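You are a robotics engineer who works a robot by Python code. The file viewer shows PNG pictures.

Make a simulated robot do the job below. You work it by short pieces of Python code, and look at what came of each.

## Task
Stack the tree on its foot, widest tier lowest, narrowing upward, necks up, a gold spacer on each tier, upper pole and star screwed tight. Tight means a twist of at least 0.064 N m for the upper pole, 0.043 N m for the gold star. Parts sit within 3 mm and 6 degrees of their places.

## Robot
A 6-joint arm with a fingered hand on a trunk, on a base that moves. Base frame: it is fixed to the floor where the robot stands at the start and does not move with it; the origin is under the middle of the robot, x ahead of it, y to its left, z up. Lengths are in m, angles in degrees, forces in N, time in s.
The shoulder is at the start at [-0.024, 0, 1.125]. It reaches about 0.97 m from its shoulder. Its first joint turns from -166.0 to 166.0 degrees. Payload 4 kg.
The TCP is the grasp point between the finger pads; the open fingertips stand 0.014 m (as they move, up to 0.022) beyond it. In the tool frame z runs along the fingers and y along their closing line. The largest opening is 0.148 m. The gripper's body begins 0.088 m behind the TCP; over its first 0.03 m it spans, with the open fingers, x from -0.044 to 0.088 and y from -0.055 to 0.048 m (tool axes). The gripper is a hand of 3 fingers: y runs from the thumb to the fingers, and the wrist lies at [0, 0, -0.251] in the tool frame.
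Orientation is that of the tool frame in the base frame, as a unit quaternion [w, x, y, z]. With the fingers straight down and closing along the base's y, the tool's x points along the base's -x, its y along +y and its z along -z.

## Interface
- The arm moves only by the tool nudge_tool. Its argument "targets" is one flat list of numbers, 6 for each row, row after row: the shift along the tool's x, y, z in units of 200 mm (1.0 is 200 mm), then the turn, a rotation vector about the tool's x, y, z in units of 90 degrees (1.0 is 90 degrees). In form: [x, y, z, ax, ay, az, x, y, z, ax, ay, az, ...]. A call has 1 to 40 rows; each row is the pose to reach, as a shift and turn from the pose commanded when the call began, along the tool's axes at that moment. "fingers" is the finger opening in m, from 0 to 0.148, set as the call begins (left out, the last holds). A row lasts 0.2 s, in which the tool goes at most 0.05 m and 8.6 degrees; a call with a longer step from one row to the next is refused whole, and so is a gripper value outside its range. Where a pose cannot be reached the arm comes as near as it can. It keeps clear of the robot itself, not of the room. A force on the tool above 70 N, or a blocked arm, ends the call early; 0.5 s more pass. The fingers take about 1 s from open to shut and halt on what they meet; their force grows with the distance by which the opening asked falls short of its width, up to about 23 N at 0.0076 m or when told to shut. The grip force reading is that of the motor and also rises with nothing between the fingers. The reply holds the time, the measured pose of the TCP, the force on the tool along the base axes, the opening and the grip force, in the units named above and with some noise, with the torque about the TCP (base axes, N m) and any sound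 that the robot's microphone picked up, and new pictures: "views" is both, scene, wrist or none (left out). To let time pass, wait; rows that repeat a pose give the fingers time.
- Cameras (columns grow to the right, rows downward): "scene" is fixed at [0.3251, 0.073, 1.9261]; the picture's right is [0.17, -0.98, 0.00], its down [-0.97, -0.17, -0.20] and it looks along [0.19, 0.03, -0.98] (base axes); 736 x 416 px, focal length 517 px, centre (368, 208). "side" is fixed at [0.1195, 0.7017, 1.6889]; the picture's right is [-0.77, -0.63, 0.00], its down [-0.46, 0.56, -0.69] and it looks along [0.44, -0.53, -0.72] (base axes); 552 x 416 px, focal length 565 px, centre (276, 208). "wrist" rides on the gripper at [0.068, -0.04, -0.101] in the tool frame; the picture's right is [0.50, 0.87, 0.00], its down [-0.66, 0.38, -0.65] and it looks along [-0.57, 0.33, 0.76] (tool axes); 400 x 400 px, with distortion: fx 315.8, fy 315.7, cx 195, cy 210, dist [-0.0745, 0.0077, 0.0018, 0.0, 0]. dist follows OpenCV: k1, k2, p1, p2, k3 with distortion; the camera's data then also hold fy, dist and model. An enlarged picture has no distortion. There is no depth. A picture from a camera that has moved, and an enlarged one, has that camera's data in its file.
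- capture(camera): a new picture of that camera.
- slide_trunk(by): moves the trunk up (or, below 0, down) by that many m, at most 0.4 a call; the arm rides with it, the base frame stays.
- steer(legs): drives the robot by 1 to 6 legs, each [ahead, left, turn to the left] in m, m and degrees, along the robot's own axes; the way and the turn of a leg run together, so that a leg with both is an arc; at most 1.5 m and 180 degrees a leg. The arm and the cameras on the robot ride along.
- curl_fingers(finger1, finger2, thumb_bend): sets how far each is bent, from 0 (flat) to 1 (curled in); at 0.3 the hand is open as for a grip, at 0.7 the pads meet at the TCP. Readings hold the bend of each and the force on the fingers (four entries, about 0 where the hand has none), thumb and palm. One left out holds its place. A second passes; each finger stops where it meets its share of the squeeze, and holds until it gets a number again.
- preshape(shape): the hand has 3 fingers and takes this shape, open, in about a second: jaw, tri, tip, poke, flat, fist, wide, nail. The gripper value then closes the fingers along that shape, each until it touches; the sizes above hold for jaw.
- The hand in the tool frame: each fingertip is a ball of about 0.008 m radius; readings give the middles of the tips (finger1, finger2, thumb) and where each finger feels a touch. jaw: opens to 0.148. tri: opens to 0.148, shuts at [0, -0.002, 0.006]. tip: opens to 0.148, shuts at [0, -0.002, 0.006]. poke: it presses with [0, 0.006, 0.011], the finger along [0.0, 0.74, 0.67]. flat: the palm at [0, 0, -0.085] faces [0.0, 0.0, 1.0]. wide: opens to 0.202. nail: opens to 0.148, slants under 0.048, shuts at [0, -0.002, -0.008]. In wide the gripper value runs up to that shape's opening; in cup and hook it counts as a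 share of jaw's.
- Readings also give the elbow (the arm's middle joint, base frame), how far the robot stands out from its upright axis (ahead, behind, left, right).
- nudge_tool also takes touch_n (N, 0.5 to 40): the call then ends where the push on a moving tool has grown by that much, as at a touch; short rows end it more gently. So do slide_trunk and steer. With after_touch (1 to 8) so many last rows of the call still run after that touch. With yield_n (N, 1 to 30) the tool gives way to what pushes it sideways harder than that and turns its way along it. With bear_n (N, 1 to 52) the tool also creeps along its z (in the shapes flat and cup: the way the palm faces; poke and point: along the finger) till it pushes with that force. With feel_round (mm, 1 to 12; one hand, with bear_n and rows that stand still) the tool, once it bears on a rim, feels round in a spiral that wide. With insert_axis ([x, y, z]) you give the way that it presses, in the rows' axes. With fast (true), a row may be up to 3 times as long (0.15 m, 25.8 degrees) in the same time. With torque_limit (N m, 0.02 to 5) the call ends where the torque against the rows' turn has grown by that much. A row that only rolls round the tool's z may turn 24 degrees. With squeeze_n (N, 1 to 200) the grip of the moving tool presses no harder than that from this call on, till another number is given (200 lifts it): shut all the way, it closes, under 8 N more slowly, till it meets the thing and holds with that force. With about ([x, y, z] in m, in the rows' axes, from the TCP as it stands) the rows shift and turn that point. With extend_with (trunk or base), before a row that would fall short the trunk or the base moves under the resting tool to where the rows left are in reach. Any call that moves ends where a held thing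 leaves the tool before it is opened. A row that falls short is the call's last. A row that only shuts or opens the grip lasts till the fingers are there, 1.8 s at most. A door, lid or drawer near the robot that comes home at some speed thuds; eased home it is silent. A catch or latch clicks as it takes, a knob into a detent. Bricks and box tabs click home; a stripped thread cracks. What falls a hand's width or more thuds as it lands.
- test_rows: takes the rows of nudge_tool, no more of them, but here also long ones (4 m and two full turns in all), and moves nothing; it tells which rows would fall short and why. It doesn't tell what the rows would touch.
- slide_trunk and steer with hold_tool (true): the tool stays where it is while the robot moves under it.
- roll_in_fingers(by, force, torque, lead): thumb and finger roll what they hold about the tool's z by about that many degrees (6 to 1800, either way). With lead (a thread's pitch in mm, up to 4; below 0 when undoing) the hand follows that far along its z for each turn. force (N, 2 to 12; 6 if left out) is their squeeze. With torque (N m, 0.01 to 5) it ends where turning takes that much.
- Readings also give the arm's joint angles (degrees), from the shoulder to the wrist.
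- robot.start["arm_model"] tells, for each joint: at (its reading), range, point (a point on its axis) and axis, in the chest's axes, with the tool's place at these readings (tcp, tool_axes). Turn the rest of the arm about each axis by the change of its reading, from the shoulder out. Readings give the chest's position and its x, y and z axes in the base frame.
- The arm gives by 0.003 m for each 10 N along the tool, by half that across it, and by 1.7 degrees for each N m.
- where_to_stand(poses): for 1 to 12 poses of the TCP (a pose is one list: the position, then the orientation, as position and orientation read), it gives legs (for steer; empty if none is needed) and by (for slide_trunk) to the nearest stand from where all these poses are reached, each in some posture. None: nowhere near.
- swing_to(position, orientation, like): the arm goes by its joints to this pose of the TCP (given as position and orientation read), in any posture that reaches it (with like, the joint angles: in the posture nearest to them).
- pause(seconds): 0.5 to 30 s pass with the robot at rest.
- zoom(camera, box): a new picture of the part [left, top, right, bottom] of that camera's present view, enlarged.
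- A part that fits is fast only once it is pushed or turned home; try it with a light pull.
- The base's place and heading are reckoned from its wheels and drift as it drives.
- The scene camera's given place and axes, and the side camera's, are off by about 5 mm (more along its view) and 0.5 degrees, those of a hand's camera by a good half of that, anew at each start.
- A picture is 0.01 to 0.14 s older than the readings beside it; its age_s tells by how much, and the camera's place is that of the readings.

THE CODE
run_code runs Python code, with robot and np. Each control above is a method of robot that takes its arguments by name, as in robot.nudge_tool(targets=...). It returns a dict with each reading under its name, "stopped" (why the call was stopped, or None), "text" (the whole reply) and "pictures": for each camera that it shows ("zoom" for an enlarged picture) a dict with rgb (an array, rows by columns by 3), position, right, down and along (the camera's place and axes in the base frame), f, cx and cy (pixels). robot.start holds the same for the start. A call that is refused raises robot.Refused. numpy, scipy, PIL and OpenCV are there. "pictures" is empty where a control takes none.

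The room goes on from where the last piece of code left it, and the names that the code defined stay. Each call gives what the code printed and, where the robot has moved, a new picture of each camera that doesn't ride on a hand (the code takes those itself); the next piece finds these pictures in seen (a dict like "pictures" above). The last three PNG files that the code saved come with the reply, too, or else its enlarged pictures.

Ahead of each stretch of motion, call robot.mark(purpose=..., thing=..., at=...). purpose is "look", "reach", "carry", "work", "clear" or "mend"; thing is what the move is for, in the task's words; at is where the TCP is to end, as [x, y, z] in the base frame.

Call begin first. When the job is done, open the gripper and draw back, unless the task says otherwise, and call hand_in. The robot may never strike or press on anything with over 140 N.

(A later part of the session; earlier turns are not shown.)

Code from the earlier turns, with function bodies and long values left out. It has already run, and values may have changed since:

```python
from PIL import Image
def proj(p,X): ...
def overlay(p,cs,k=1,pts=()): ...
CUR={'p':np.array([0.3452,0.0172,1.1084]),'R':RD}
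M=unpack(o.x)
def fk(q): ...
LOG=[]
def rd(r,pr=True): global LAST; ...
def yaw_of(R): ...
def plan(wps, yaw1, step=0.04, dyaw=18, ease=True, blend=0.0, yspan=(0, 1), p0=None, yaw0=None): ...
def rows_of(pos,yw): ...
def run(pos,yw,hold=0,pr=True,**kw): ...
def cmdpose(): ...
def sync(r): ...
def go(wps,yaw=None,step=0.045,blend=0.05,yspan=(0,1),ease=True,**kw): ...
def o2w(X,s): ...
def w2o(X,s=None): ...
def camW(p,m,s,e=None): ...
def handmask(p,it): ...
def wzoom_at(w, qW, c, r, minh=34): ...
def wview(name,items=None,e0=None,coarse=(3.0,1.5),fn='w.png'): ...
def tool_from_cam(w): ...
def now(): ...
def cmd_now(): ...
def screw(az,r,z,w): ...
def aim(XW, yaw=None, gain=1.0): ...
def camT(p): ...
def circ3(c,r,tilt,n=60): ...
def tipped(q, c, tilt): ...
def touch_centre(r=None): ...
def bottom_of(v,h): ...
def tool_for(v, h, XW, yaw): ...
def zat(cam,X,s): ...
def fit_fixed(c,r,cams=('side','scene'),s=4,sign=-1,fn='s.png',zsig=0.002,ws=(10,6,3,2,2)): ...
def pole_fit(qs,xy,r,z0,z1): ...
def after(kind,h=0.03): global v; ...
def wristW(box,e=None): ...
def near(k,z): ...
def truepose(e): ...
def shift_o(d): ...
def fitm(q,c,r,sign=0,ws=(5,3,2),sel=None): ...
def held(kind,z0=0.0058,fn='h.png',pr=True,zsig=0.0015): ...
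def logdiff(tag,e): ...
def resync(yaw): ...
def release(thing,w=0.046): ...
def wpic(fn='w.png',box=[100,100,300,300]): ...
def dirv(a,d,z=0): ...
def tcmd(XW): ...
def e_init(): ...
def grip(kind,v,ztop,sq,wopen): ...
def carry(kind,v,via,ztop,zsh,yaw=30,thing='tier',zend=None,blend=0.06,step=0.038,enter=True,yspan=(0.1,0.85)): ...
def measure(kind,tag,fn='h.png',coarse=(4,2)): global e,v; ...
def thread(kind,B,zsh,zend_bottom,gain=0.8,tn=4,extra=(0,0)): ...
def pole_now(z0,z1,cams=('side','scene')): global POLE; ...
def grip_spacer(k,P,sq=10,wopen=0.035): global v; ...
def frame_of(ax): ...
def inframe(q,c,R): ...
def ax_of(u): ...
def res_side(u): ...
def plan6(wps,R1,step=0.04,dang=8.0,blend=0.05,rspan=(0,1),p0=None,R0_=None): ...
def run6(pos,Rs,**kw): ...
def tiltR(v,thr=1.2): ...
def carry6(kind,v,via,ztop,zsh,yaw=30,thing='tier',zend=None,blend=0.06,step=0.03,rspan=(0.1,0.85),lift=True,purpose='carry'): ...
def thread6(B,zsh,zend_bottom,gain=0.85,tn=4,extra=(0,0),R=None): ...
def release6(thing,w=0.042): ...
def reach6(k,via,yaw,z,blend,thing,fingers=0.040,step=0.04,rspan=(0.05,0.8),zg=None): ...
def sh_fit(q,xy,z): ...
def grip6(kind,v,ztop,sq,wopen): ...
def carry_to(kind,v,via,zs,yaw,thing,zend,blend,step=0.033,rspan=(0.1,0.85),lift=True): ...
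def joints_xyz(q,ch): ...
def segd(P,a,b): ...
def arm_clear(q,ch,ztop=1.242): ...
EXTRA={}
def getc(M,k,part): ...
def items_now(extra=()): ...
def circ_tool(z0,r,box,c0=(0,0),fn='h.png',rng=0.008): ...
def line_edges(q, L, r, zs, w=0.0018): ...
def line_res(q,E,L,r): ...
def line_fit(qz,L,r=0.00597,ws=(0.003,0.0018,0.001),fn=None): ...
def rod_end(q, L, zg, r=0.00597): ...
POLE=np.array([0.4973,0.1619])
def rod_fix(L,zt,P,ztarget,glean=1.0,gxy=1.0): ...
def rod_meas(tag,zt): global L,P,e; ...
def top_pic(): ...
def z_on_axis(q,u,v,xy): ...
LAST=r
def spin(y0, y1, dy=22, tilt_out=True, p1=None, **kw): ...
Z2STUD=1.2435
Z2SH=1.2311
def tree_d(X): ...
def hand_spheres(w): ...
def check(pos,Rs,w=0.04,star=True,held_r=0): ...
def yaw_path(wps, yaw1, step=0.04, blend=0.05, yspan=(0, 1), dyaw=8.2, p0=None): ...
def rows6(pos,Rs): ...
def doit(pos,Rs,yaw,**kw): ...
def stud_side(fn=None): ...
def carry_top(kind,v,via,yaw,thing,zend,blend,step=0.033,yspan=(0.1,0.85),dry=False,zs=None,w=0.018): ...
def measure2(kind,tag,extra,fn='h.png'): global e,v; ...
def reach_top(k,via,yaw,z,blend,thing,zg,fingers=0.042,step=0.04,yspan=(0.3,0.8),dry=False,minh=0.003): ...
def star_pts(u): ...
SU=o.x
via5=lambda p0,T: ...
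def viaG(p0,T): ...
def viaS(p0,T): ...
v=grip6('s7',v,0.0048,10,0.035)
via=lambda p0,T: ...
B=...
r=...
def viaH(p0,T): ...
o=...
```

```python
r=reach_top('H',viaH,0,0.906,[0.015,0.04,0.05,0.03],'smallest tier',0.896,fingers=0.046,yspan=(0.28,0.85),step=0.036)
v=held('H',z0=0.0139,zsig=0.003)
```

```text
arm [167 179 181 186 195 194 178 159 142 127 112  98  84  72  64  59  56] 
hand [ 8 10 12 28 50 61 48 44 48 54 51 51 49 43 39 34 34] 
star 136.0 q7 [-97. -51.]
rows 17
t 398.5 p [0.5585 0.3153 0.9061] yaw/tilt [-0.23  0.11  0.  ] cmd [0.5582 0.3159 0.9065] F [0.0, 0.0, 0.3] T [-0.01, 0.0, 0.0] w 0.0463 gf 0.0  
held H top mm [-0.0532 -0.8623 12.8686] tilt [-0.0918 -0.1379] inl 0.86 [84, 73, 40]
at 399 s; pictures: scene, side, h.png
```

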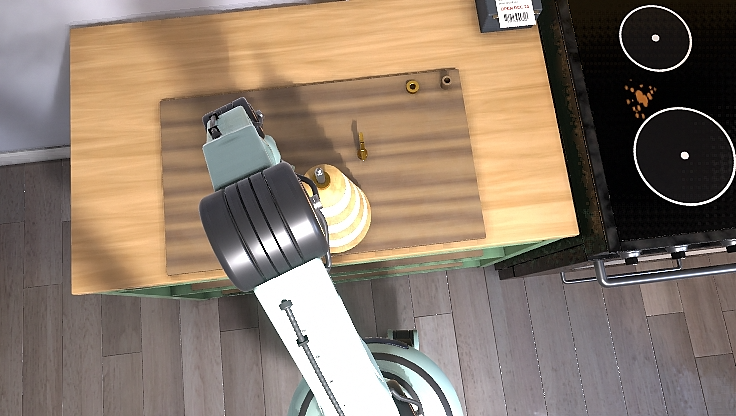

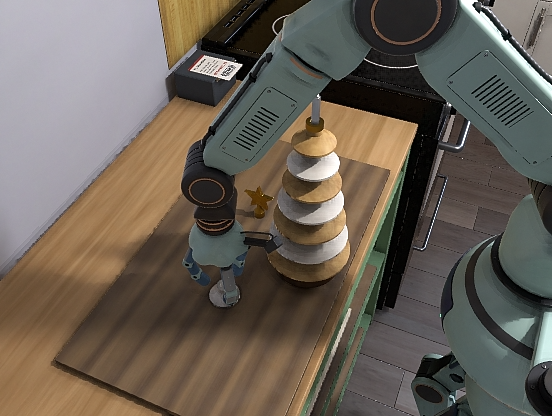

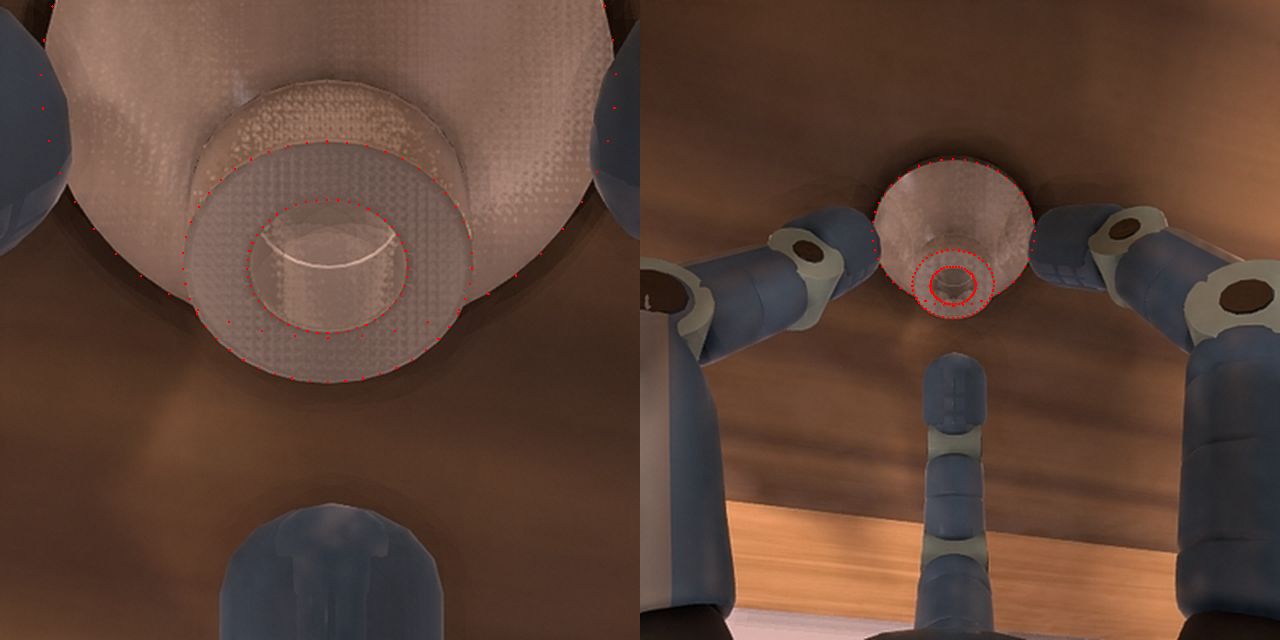

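```python
v=grip6('H',v,0.0038,12,0.034)
via=lambda p0,T:[p0+[0,0,0.13], np.r_[T[:2]+dirv(67,0.10)[:2],T[2]+0.008], T+[0,0,0.014]]
o=carry_top('H',v,via,30,'smallest tier',1.223,[0.06,0.06,0.014],yspan=(0.35,0.9),dry=True,w=0.02); print(o[:,1].min())
if v[2]<0.0047 and o[:,1].min()>0.005:
    r=carry_top('H',v,via,30,'smallest tier',1.223,[0.06,0.06,0.014],yspan=(0.35,0.9),w=0.02)
    B=measure2('H','Ht',['rimG','rimF'])
    Image.fromarray(top_pic()['rgb']).save('t.png')
```

```text
t 399.4 p [0.5584 0.314  0.8981] yaw/tilt [-0.23  0.   -0.  ] cmd [0.5582 0.3151 0.8979] F [0.0, -0.7, -0.6] T [0.01, 0.04, -0.02] w 0.0336 gf 0.0  
held H top mm [-0.0729 -0.2298  5.0635] tilt [ 0.0067 -0.0784] inl 0.8 [77, 82, 34]
t 400.7 p [0.5585 0.3154 0.8969] yaw/tilt [-0.23  0.   -0.  ] cmd [0.5583 0.3149 0.8967] F [-0.3, 0.5, 0.0] T [-0.01, -0.03, -0.01] w 0.0183 gf 8.1  
{'finger forces': [7.8, 7.0, 0.1, 0.0, 7.7, 0.0], 'fingertips': [[0.0156, 0.0086, 0.006], [-0.015, 0.0078, 0.0057], [-0.0004, -0.0154, 0.0059]], 'touch': [[0.0102, 0.0066, 0.006], [-0.0096, 0.0069, 0.0053], [0.001, -0.0111, 0.0054]], 'mean force': [-0.19, 0.03, 0.18]}
held H top mm [0.3309 0.0841 3.3699] tilt [-0.4864  0.5656] inl 0.82 [57, 76, 38]
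arm [ 54  55  59  63  70  78  89 100 113 128 146 166 189 212 235 252 261 262 261 260 248] 
hand [31 33 33 35 40 42 46 49 49 56 52 50 56 67 75 62 44 27 24 24 16] 
star 140.0 q7 [-51. -97.]
rows 26
0.01603220768392578
arm [ 54  55  59  63  70  78  89 100 113 128 146 166 189 212 235 252 261 262 261 260 248] 
hand [31 33 33 35 40 42 46 49 49 56 52 50 56 67 75 62 44 27 24 24 16] 
star 140.0 q7 [-51. -97.]
rows 26
t 406.4 p [0.4932 0.1613 1.2686] yaw/tilt [29.8  -0.22  0.06] cmd [0.4949 0.1617 1.2685] F [0.4, -0.5, -0.2] T [-0.01, 0.01, 0.02] w 0.0183 gf 8.0  
held H top mm [0.724  0.207  3.2018] tilt [0.9876 1.1319] inl 0.84 [25, 77, 24]
Ht e mm [-1.9644  0.5659 -0.5488] deg [ 0.1223 -0.0131  0.0397] ['rimGx23', 'rimFx25']
Ht true-cmd mm [-1.33  0.1   0.04] now-cmd [ 0.66 -0.7   0.43] read-cmd [-1.67 -0.36  0.13] chest [0.1253, 0.0131, 1.1681]
bottom [0.497  0.1613 1.2346] err mm [-0.31 -0.65]
by command [0.497  0.161  1.2343] [-0.27 -0.93]
at 406 s; pictures: scene, side, h.png, t.png
```

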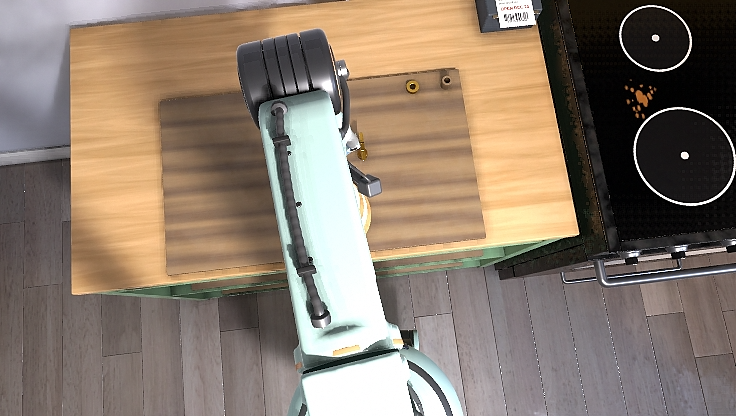

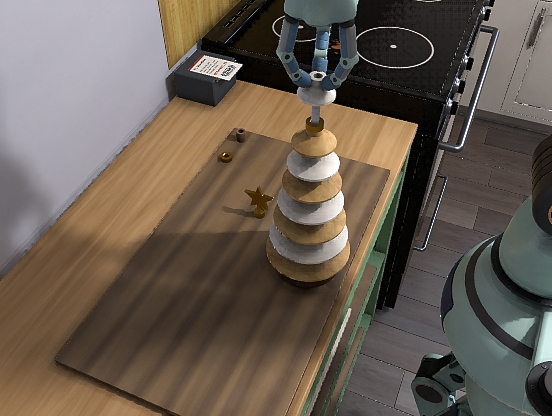

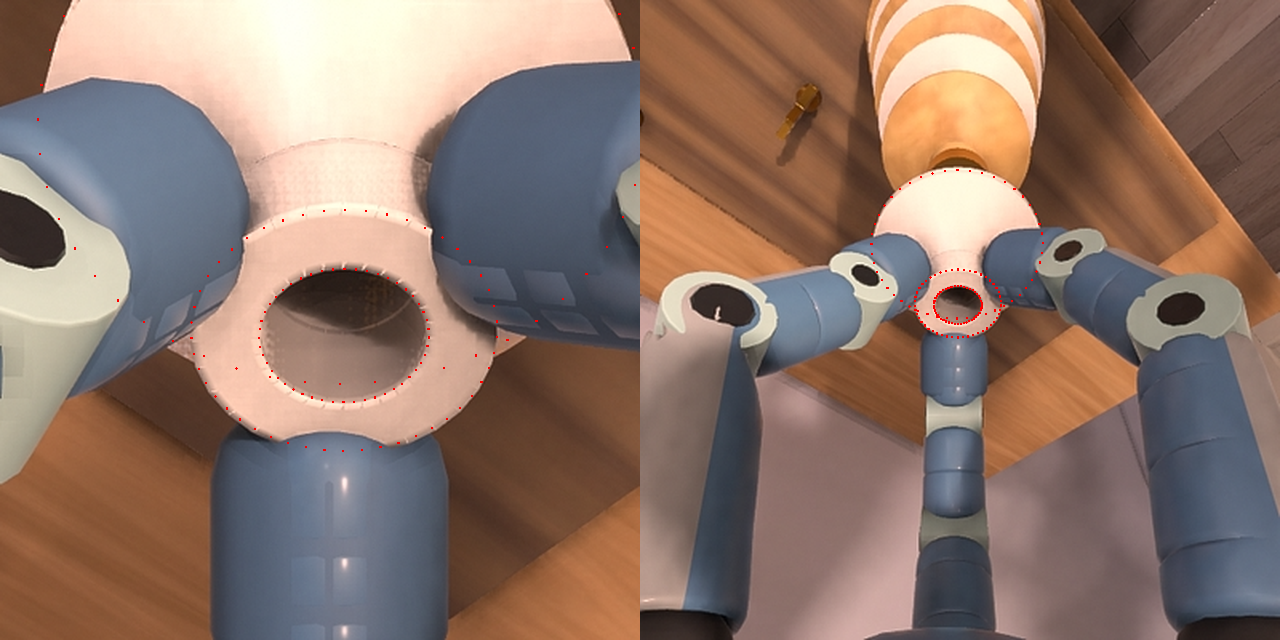

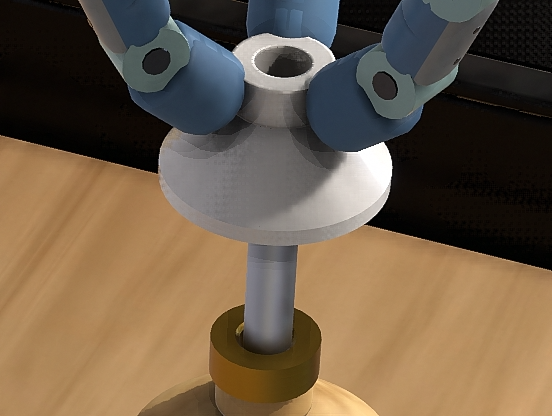

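```python
r=thread6(B,Z2SH,1.1883,gain=0.7,tn=3.5); CUR['yaw']=30
print(r['stopped'])
Image.fromarray(zat('side',np.r_[POLE,1.21],6)['rgb']).save('t0.png')
if not r['stopped'] or CUR['p'][2]<1.226:
    r=release6('smallest tier',0.046); NT=8
    Image.fromarray(zat('side',np.r_[POLE,1.21],6)['rgb']).save('t.png')
    c=fit_fixed(np.r_[POLE,1.1923],M['r']['H'],cams=('side',),s=6,sign=0,zsig=1e-5,ws=(6,3,2,2))
def viaS(p0,T): return [p0+[0,0,0.05], p0+[0,0,0.05]+dirv(-30,0.10), np.r_[T[:2]+dirv(170,0.015)[:2],1.0], T+[0,0,0.04]]
o=reach_top('s8',viaS,10,0.886,[0.02,0.05,0.05,0.03],'gold spacer',0.876,fingers=0.046,yspan=(0.3,0.85),dry=True)
print({k:np.round(x,4) for k,x in M['xy'].items()})
```

```text
t 409.1 p [0.4955 0.1617 1.2231] yaw/tilt [29.8  -0.11  0.03] cmd [0.4951 0.1621 1.2222] F [-1.5, -2.6, 1.8] T [-0.06, 0.01, 0.03] w 0.0183 gf 9.6  
None
t 410.2 p [0.4959 0.162  1.2231] yaw/tilt [29.8  -0.22  0.06] cmd [0.4951 0.1621 1.2222] F [0.1, -0.2, -0.3] T [-0.01, -0.01, 0.02] w 0.0464 gf 0.1  
['stops so far: 1']
fixed fit [0.4974 0.1628 1.1923] [65]
arm [196 217 231 234 237 232 219 204 190 179 170 161 142 116  94  79  68  62  58  56] 
hand [  6  11  15  16  31  49  61  73  84  99 117 134 153 170 184 194 198 198 195 193] 
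star 97.0 q7 [-97. -98.]
rows 20
{'A': array([0.7021, 0.001 ]), 'B': array([0.5176, 0.4298]), 'C': array([ 0.5476, -0.0336]), 'D': array([0.7326, 0.1917]), 'E': array([0.6856, 0.3248]), 'F': array([0.662 , 0.4488]), 'G': array([0.4755, 0.2858]), 'H': array([0.5633, 0.3153]), 's1': array([0.6724, 0.5594]), 's2': array([0.4154, 0.3735]), 's3': array([0.5939, 0.2299]), 's4': array([0.6442, 0.1925]), 's5': array([0.6464, 0.0884]), 's6': array([0.55  , 0.0705]), 's7': array([0.7868, 0.0961]), 's8': array([0.8137, 0.0457]), 'up': array([ 0.8334, -0.0247])}
at 410 s; pictures: scene, side, t0.png, t.png, s.png
```

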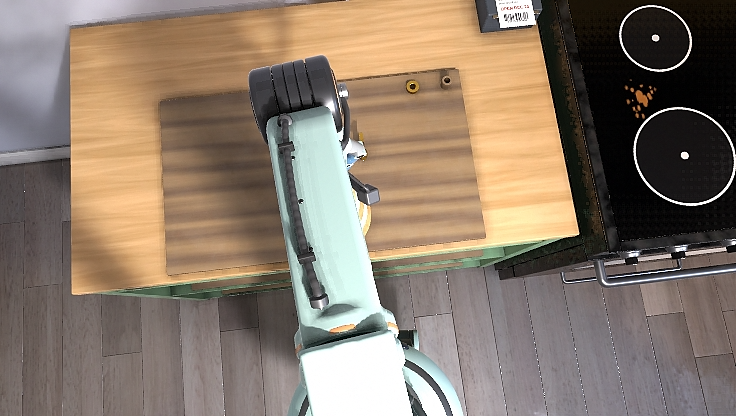

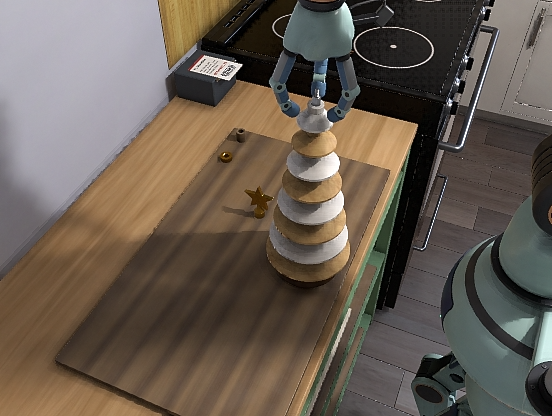

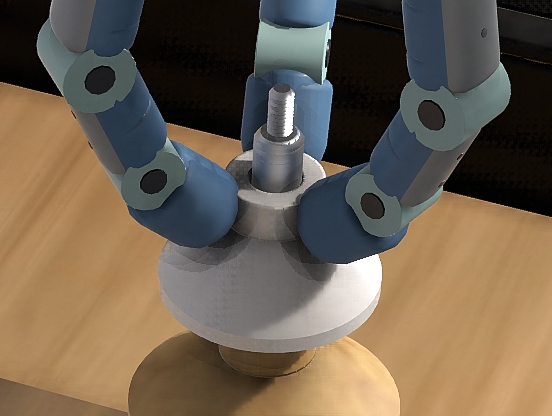

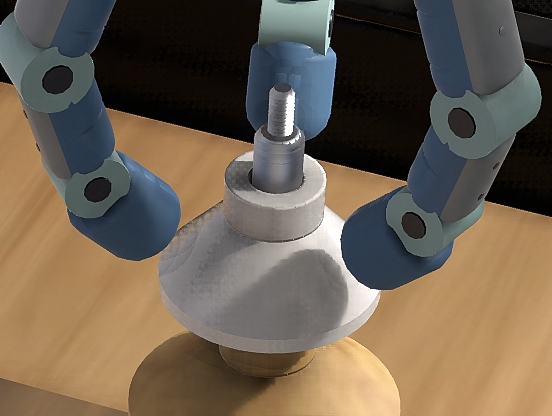

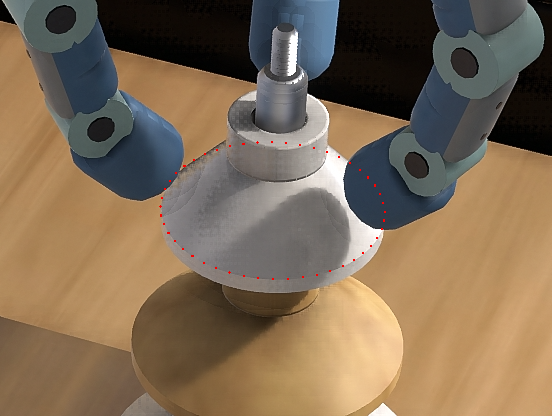

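```python
EXTRA['rimH']=(np.array([0.4974,0.1628,1.1923]),M['r']['H'])
stud_side()
r=reach_top('s8',viaS,48,0.886,[0.02,0.05,0.05,0.03],'gold spacer',0.876,fingers=0.046,yspan=(0.3,0.85))
v=held('s8',z0=0.0145,zsig=0.003)
```

```text
side offset mm -0.09 0.27
arm [196 217 231 234 237 232 219 204 190 179 170 161 142 116  94  79  68  62  58  56] 
hand [  6  11  15  16  31  49  61  74  88 105 124 143 163 181 197 207 212 212 209 206] 
star 122.0 q7 [ -97. -136.]
rows 20
t 414.7 p [0.8103 0.046  0.8884] yaw/tilt [47.9   0.1  -0.05] cmd [0.8104 0.0479 0.8865] F [0.1, -0.2, -0.2] T [0.02, 0.01, -0.03] w 0.0466 gf 0.0  
held s8 top mm [-0.9049  1.1031 15.0844] tilt [ 0.2428 -0.0212] inl 1.0 [90, 76, 18]
at 415 s; pictures: scene, side, h.png
```

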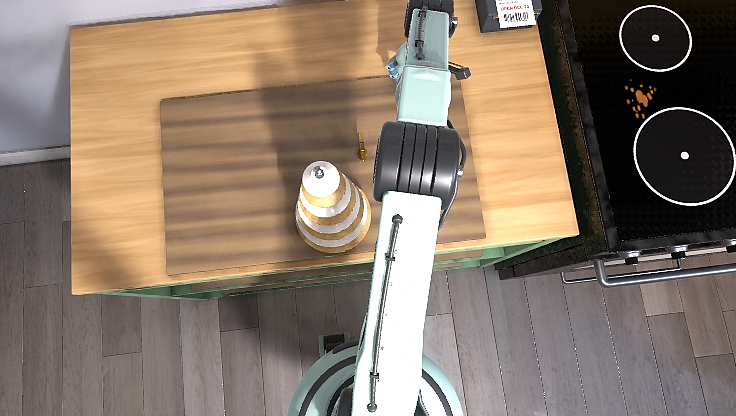

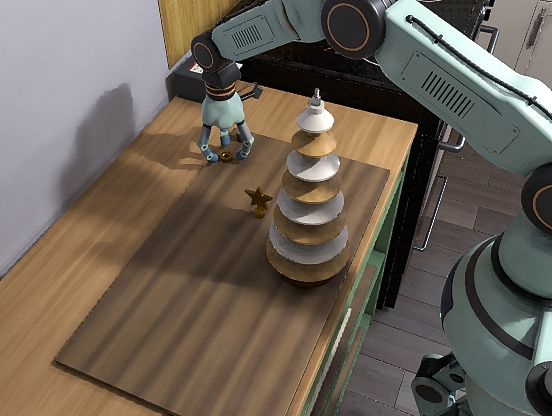

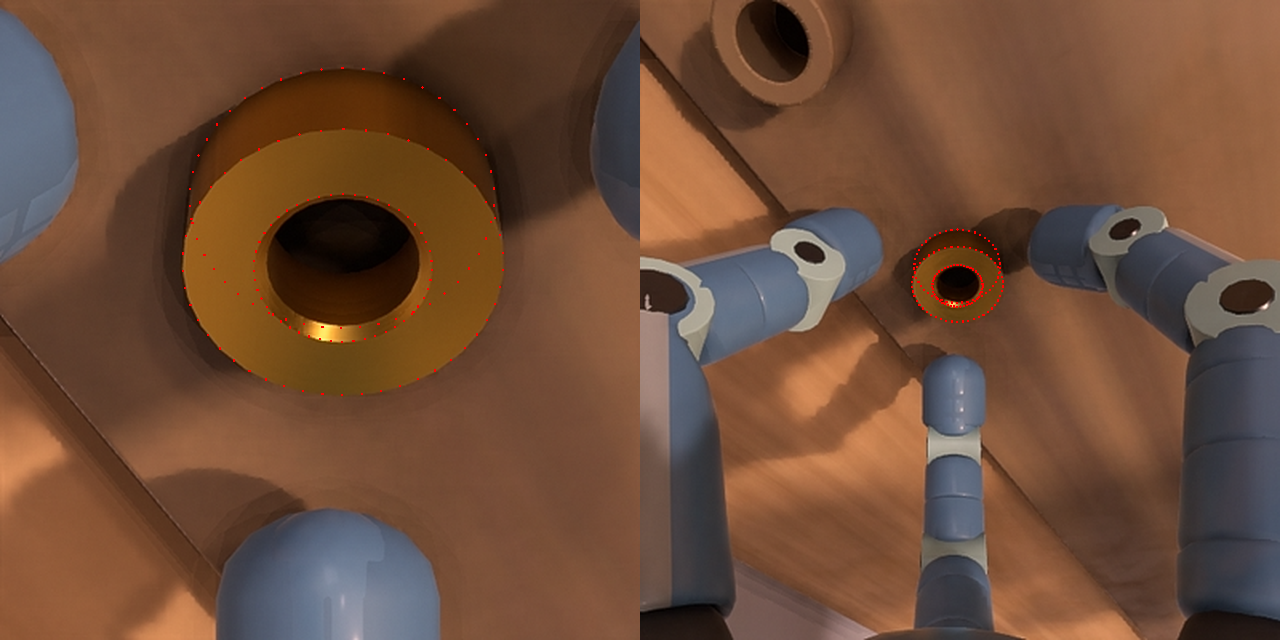

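```python
qa=zat('side',np.r_[POLE,1.232],6); qb=zat('scene',np.r_[POLE,1.232],6)
ia=overlay(qa,[(np.r_[POLE,Z2STUD],0.002),(np.r_[POLE,Z2SH-0.0013],0.006),(np.r_[POLE,1.2193],0.012)],2); ib=overlay(qb,[(np.r_[POLE,Z2STUD],0.002),(np.r_[POLE,Z2SH-0.0013],0.006),(np.r_[POLE,1.2193],0.012)],2)
Image.fromarray(np.hstack([ia[:,300:800],ib[:,450:1000]])).save('a.png')
qs=zat('side',SU[:3]-[0,0,0.008],6); qc=zat('scene',SU[:3]-[0,0,0.008],6)
def drawstar(q,u,s=2):
    from PIL import ImageDraw
    im=Image.fromarray(q['rgb']).resize((q['rgb'].shape[1]*s,q['rgb'].shape[0]*s),Image.BICUBIC); d=ImageDraw.Draw(im)
    for F in star_pts(u):
        for x,y in (proj(q,F)+.5)*s: d.ellipse([x-1.5,y-1.5,x+1.5,y+1.5],fill=(255,0,0))
    return np.array(im)
Image.fromarray(np.hstack([drawstar(qs,SU)[:,250:850],drawstar(qc,SU)[:,450:1000]])).save('b.png')
print(SU)
v=grip6('s8',v,0.0048,10,0.035)
```

```text
[0.6444 0.1275 0.9096 0.2846 0.0311 0.0137 0.0035]
t 415.6 p [0.8115 0.0482 0.8781] yaw/tilt [47.9   0.1  -0.05] cmd [0.8102 0.0494 0.8767] F [0.5, 0.4, 0.8] T [-0.01, 0.01, 0.03] w 0.0331 gf 0.0  
held s8 top mm [ 0.2275 -0.9396  5.5504] tilt [-0.0208 -0.038 ] inl 0.98 [74, 74, 17]
t 416.8 p [0.8104 0.0477 0.8758] yaw/tilt [47.9   0.1  -0.05] cmd [0.8106 0.0488 0.876 ] F [-0.4, 0.0, 0.0] T [0.0, 0.03, 0.04] w 0.0223 gf 10.1  
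{'finger forces': [10.1, 8.2, 0.0, 0.0, 8.4, 0.0], 'fingertips': [[0.0156, 0.0082, 0.0048], [-0.0165, 0.0086, 0.0051], [0.0002, -0.0178, 0.0055]], 'touch': [[0.0124, 0.0069, 0.0054], [-0.0111, 0.0074, 0.0049], [0.0014, -0.0121, 0.0046]], 'mean force': [-0.55, -0.1, 1.94]}
held s8 top mm [0.7047 0.1544 4.6172] tilt [-0.5057 -0.3877] inl 0.99 [49, 71, 19]
at 417 s; pictures: scene, side, a.png, b.png, h.png
```

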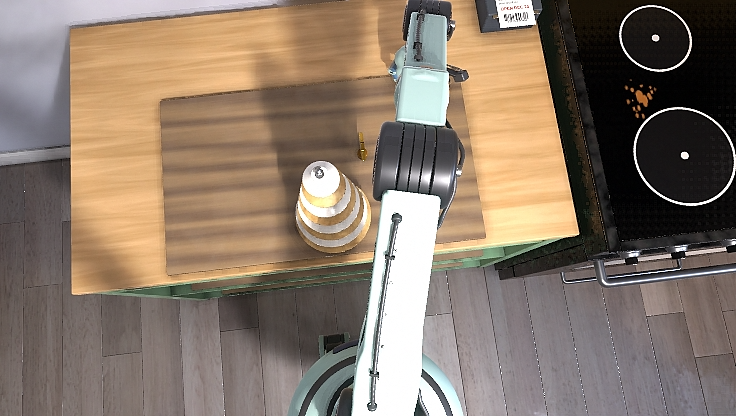

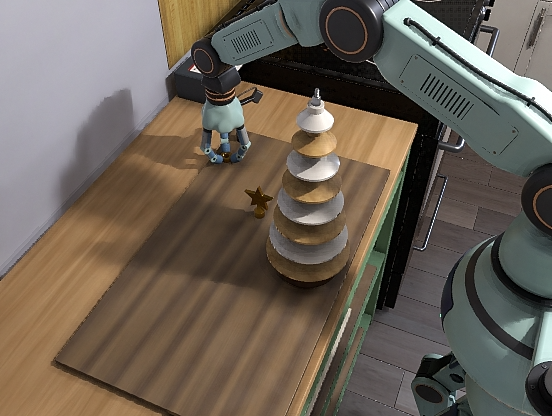

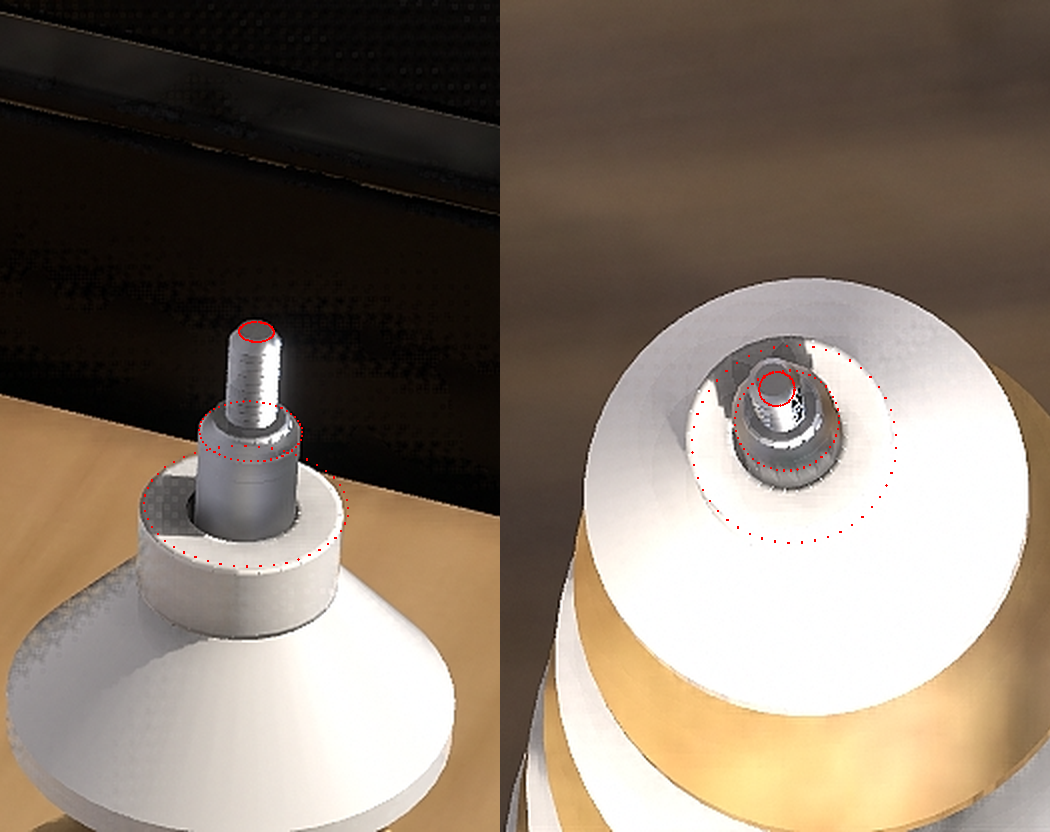

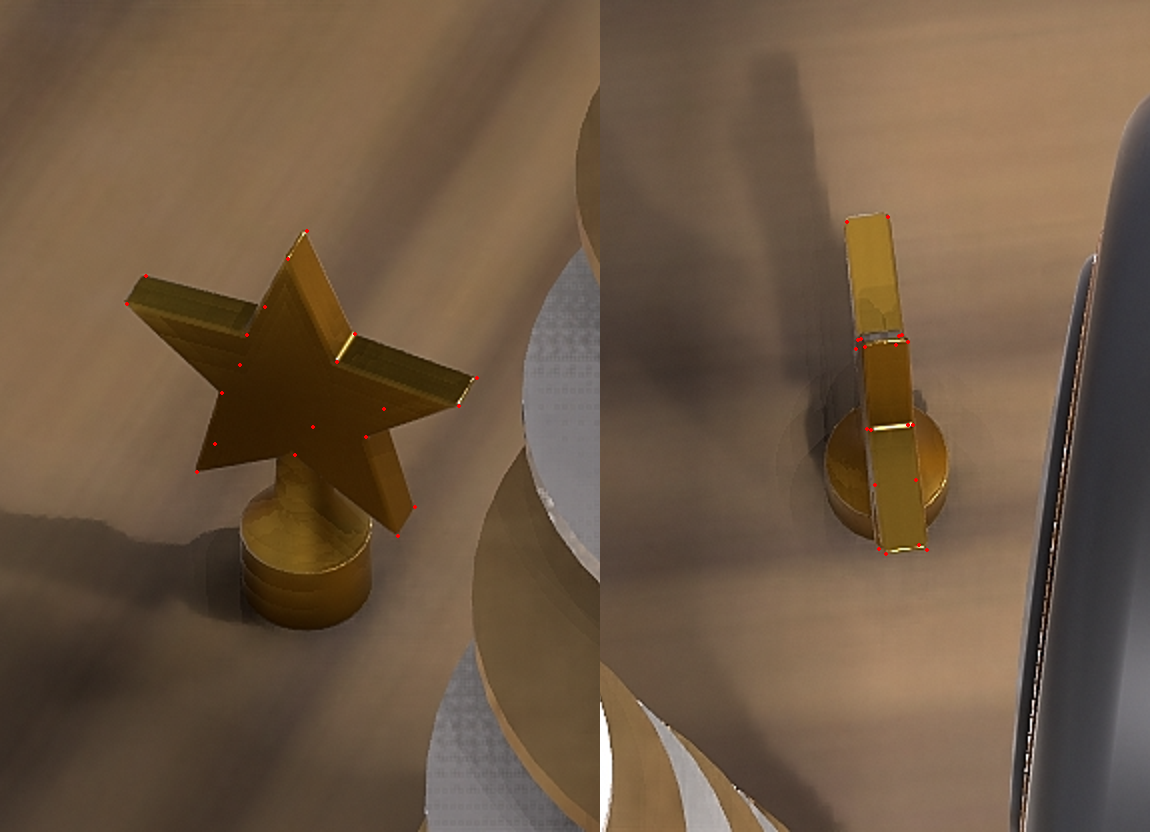

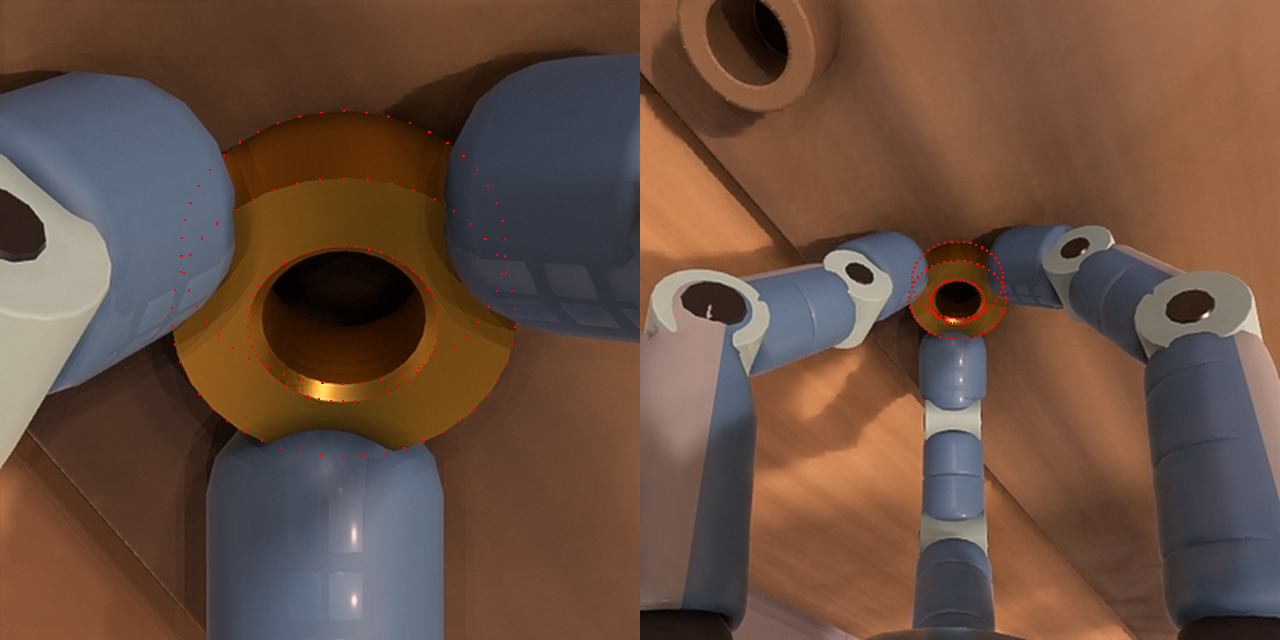

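```python
via=lambda p0,T:[p0+[-0.01,0.003,0.10], np.r_[T[:2]+dirv(-20,0.09)[:2],T[2]+0.012], T+[0,0,0.015]]
o=carry_top('s8',v,via,30,'gold spacer',1.234,[0.06,0.06,0.014],yspan=(0.15,0.85),dry=True,w=0.021); print(o[:,1].min())
if v[2]<0.0056 and o[:,1].min()>0.002:
    r=carry_top('s8',v,via,30,'gold spacer',1.234,[0.06,0.06,0.014],yspan=(0.15,0.85),w=0.021)
    B=measure2('s8','s8t',['rimG','rimF','rimH'])
    Image.fromarray(top_pic()['rgb']).save('t.png')
```

```text
arm [ 56  56  57  61  66  76  87 103 123 145 155 162 170 179 190 203 217 231 241 246 245 244 241 229] 
hand [210 211 211 212 213 211 205 196 182 167 152 136 120 105  90  80  71  63  54  42  25   9   4   2] 
star 124.0 q7 [-136.  -97.]
rows 29
0.0023403541214462175
arm [ 56  56  57  61  66  76  87 103 123 145 155 162 170 179 190 203 217 231 241 246 245 244 241 229] 
hand [210 211 211 212 213 211 205 196 182 167 152 136 120 105  90  80  71  63  54  42  25   9   4   2] 
star 124.0 q7 [-136.  -97.]
rows 29
t 423.1 p [0.493  0.1616 1.2487] yaw/tilt [30.02  0.05 -0.25] cmd [0.4948 0.1618 1.249 ] F [0.5, -0.3, -0.6] T [0.01, 0.01, 0.0] w 0.0226 gf 10.3  
held s8 top mm [0.9788 0.7647 4.531 ] tilt [ 0.9746 -0.9939] inl 1.0 [46, 76, 16]
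s8t e mm [-2.8919  1.3912 -1.0369] deg [-0.136  -0.0841  0.0121] ['rimGx22', 'rimFx29', 'rimHx26']
s8t true-cmd mm [-1.84  0.24 -0.5 ] now-cmd [ 0.92 -0.91  0.63] read-cmd [-1.82 -0.15 -0.32] chest [0.1253, 0.0132, 1.1681]
bottom [0.4963 0.1623 1.234 ] err mm [-0.96  0.41]
by command [0.497  0.1621 1.2342] [-0.32  0.22]
at 423 s; pictures: scene, side, h.png, t.png
```

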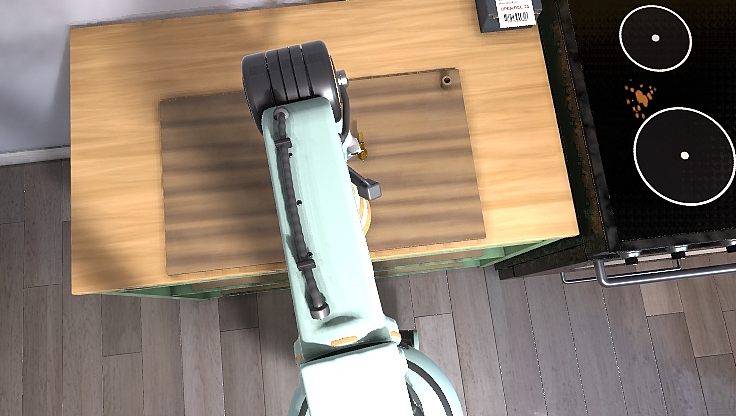

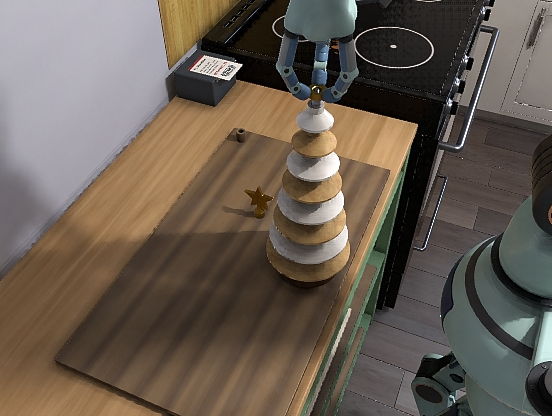

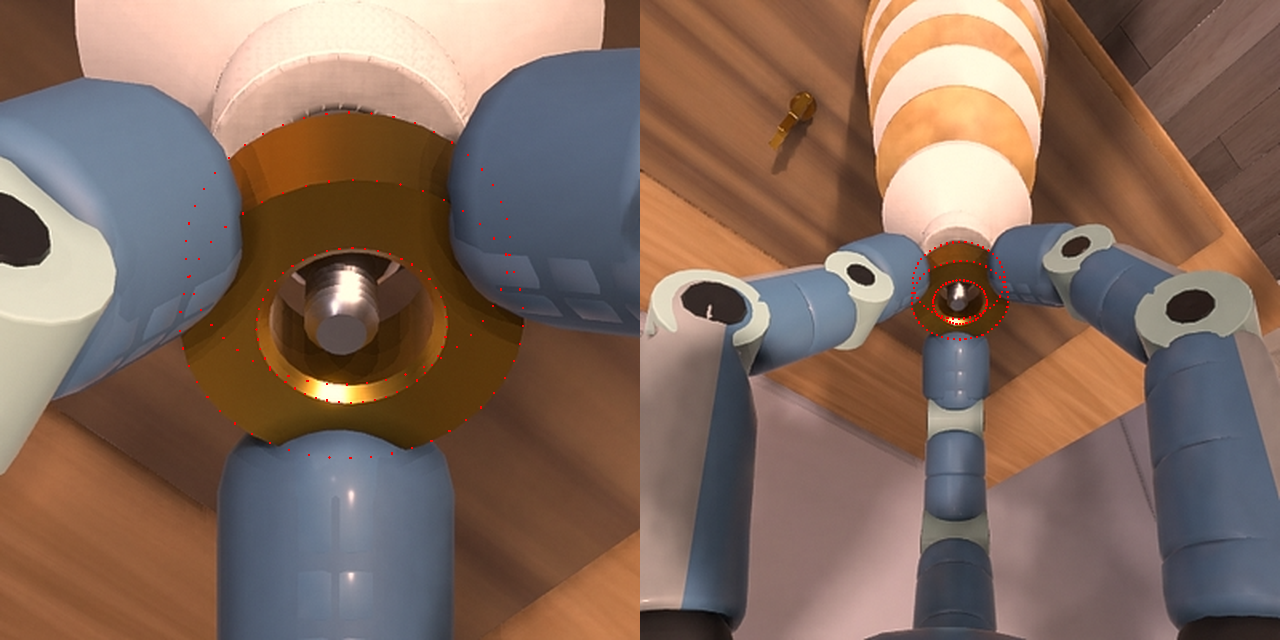

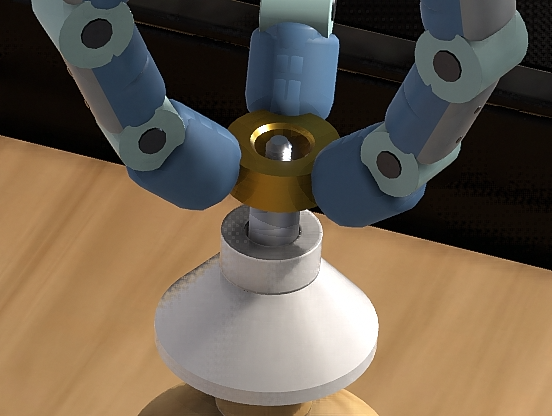

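```python
r=thread6(B,Z2SH,1.2195,gain=0.75,tn=3.5); CUR['yaw']=30
print(r['stopped'])
Image.fromarray(zat('side',np.r_[POLE,1.225],6)['rgb']).save('t0.png')
if not r['stopped'] or CUR['p'][2]<1.237:
    r=release6('gold spacer',0.046)
    Image.fromarray(zat('side',np.r_[POLE,1.225],6)['rgb']).save('t.png')
    p=robot.zoom(camera='wrist',box=[135,125,255,245])['pictures']['zoom']; Image.fromarray(p['rgb']).resize((800,800)).save('w.png')
```

```text
t 424.6 p [0.495  0.1609 1.2342] yaw/tilt [30.02  0.05 -0.25] cmd [0.4955 0.1614 1.2345] F [0.4, 0.3, 0.8] T [0.01, 0.0, 0.0] w 0.0226 gf 10.3  
None
t 425.8 p [0.4951 0.1609 1.2345] yaw/tilt [30.02  0.05 -0.25] cmd [0.4955 0.1614 1.2345] F [0.0, -0.7, 0.4] T [-0.02, 0.0, -0.01] w 0.0454 gf 0.1  
['stops so far: 1']
at 426 s; pictures: scene, side, t0.png, t.png, w.png
```

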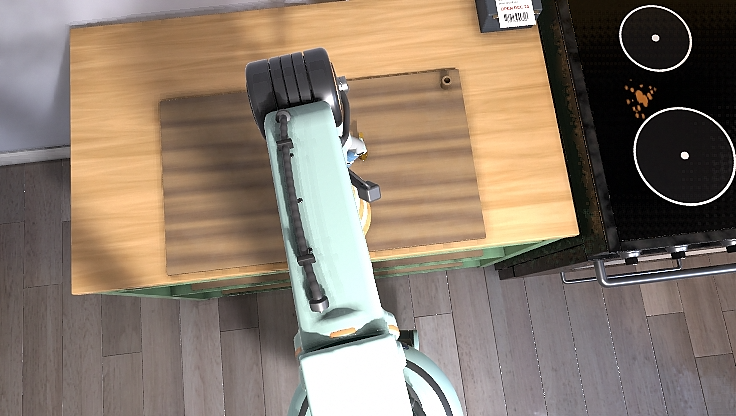

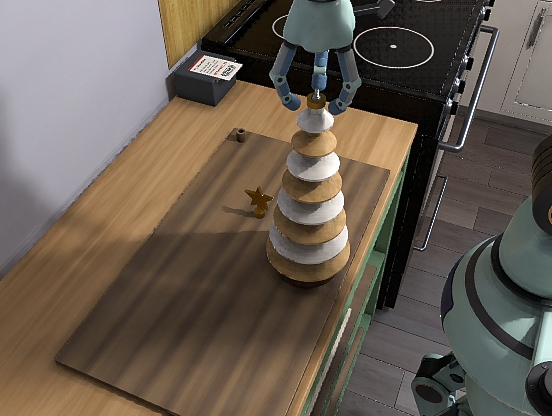

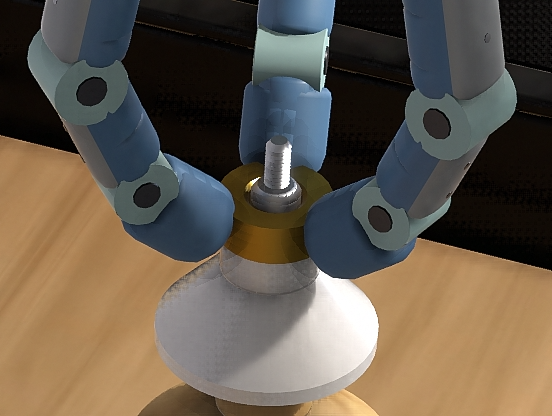

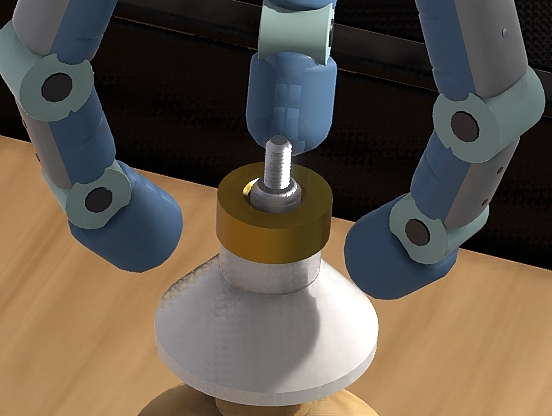

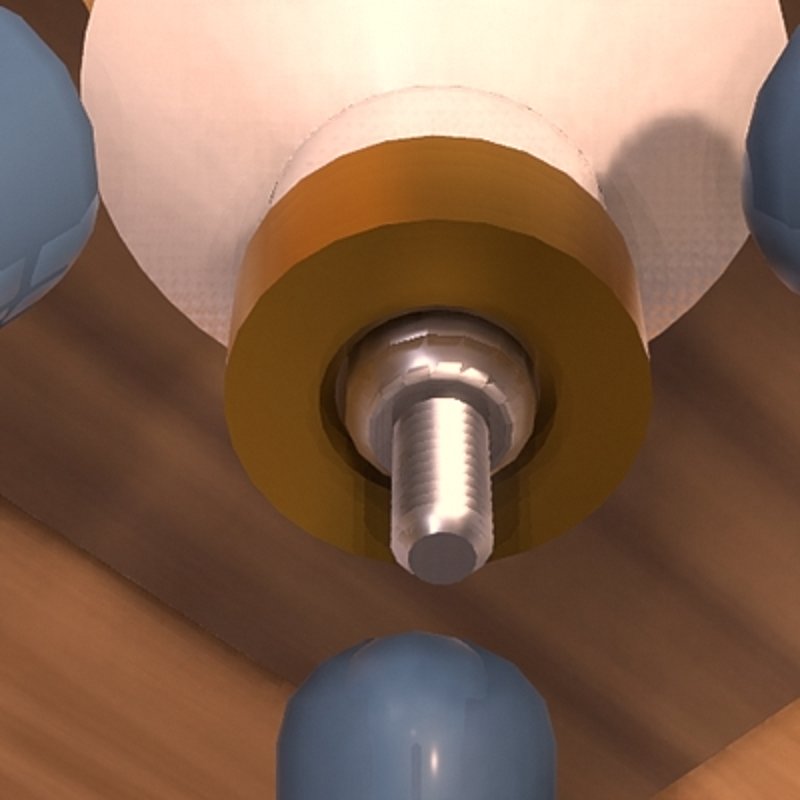

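```python
for i,l in enumerate(LOG):
    t=l.get('text','')
    if 170<l['t']<330 and abs(l['position'][0]-0.494)<0.02 and 1.15<l['position'][2]<1.26:
        print(i,l['t'],l['position'],'F',l['wrist_force'],'T',l['ft_torque'],'w',l['grip_width'],'gf',l['grip_force'],'q7',l['joint angles'][6],l['stopped'], '|', ' '.join(t.split('chest axes')[-1].split('\n')[1:])[:400])
print(LAST['text'])
```

```text
74 171.5 [0.493, 0.1601, 1.193] F [-0.3, 0.2, -2.2] T [-0.02, 0.01, 0.0] w 0.007 gf 12.2 q7 -97.1 stopped in row 17: the force on the tool changed by as much as was asked; the commanded pose now lies on the row's line, as far along as the tool got | stops so far: 1 stopped in row 17: the force on the tool changed by as much as was asked; the commanded pose now lies on the row's line, as far along as the tool got
75 189.9 [0.4926, 0.1614, 1.1918] F [0.2, -0.5, -0.2] T [0.0, -0.03, -0.02] w 0.0134 gf 0.1 q7 83.3 None | stops so far: 1 fingers rolled: 360.0 strokes: 3
76 277.4 [0.4939, 0.1608, 1.1839] F [0.0, -0.7, 0.2] T [0.01, -0.03, 0.02] w 0.0125 gf 0.1 q7 152.3 the twist at the wrist rose to the torque asked for | stops so far: 1 fingers rolled: 1138.0 strokes: 10 stopped: the twist at the wrist rose to the torque asked for
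77 278.3 [0.4939, 0.161, 1.1839] F [1.3, 0.8, -0.7] T [0.01, -0.02, -0.02] w 0.0206 gf 0.1 q7 152.3 None | stops so far: 1
78 279.5 [0.4937, 0.1612, 1.1839] F [-0.8, 0.0, 0.5] T [-0.02, -0.01, -0.01] w 0.0205 gf 0.1 q7 64.0 None | stops so far: 1
79 280.8 [0.4923, 0.1622, 1.1826] F [-1.8, 0.6, -0.6] T [0.04, -0.01, 0.01] w 0.0066 gf 13.5 q7 64.2 None | stops so far: 1
80 283.6 [0.492, 0.1624, 1.1824] F [-0.4, -0.5, 0.2] T [-0.02, 0.03, 0.13] w 0.0067 gf 13.5 q7 90.4 stopped in row 10: the torque grew by the amount asked; the commanded pose is now the measured one | stops so far: 1 stopped in row 10: the torque grew by the amount asked; the commanded pose is now the measured one
81 283.6 [0.492, 0.1624, 1.1824] F [-0.4, -0.5, 0.2] T [-0.02, 0.03, 0.13] w 0.0067 gf 13.5 q7 90.4 stopped in row 10: the torque grew by the amount asked; the commanded pose is now the measured one | stops so far: 1 stopped in row 10: the torque grew by the amount asked; the commanded pose is now the measured one
82 284.8 [0.4919, 0.1623, 1.1826] F [-0.1, 0.7, 0.7] T [-0.03, -0.02, 0.0] w 0.042 gf 0.0 q7 90.6 None | stops so far: 1
87 304.9 [0.4941, 0.162, 1.1633] F [0.3, 0.1, -0.5] T [0.02, -0.01, 0.03] w 0.0189 gf 8.8 q7 -95.9 None | stops so far: 1
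88 306.1 [0.4939, 0.1622, 1.1635] F [-1.1, -0.9, 0.0] T [-0.02, 0.05, 0.01] w 0.0467 gf 0.1 q7 -95.9 None | stops so far: 1
92 317.6 [0.4948, 0.1635, 1.2486] F [-0.3, -0.5, -0.3] T [0.05, -0.03, 0.01] w 0.0215 gf 10.6 q7 -95.8 None | stops so far: 1
93 322.2 [0.4949, 0.1631, 1.1622] F [0.5, -0.3, 0.2] T [0.03, -0.02, 0.01] w 0.0211 gf 9.9 q7 -95.7 None | stops so far: 1
94 323.4 [0.4949, 0.1632, 1.1623] F [0.2, 0.9, 1.1] T [0.01, 0.0, 0.03] w 0.0466 gf 0.1 q7 -95.7 None | stops so far: 1
t: 425.8
position: [0.4951, 0.1609, 1.2345]
orientation: [-0.001, -0.259, 0.966, -0.002]
wrist_force: [0.0, -0.7, 0.4]
mean force: [0.01, -0.05, 0.1]
ft_torque: [-0.02, 0.0, -0.01]
grip_width: 0.0454
grip_force: 0.1
shape: tip
bend: [0.57, 0.58, 0.58]
finger forces: [0.0, 0.0, 0.0, 0.0, 0.0, 0.1]
fingertips: [[0.0277, 0.0153, 0.0057], [-0.0266, 0.016, 0.0057], [0.0002, -0.0306, 0.0066]]
joint angles: [-9.9, -5.9, 0.0, 107.3, -0.9, 74.5, -96.4]
elbow: [0.1804, 0.0253, 1.5406]
joints allow a turn about the tool's z of: [260.0, -70.0]
trunk travel left (down, up): [-0.313, 0.004]
robot x, y, heading: [0.1634, 0.0215, 13.4]
stands out: [0.412, 0.26, 0.348, 0.26]
chest position: [0.1253, 0.0132, 1.1681]
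chest axes: [[0.9698, 0.2324, -0.0747], [-0.233, 0.9725, 0.0], [0.0727, 0.0174, 0.9972]]
stops so far: 1
at 426 s; pictures: none, as the robot has not moved
```

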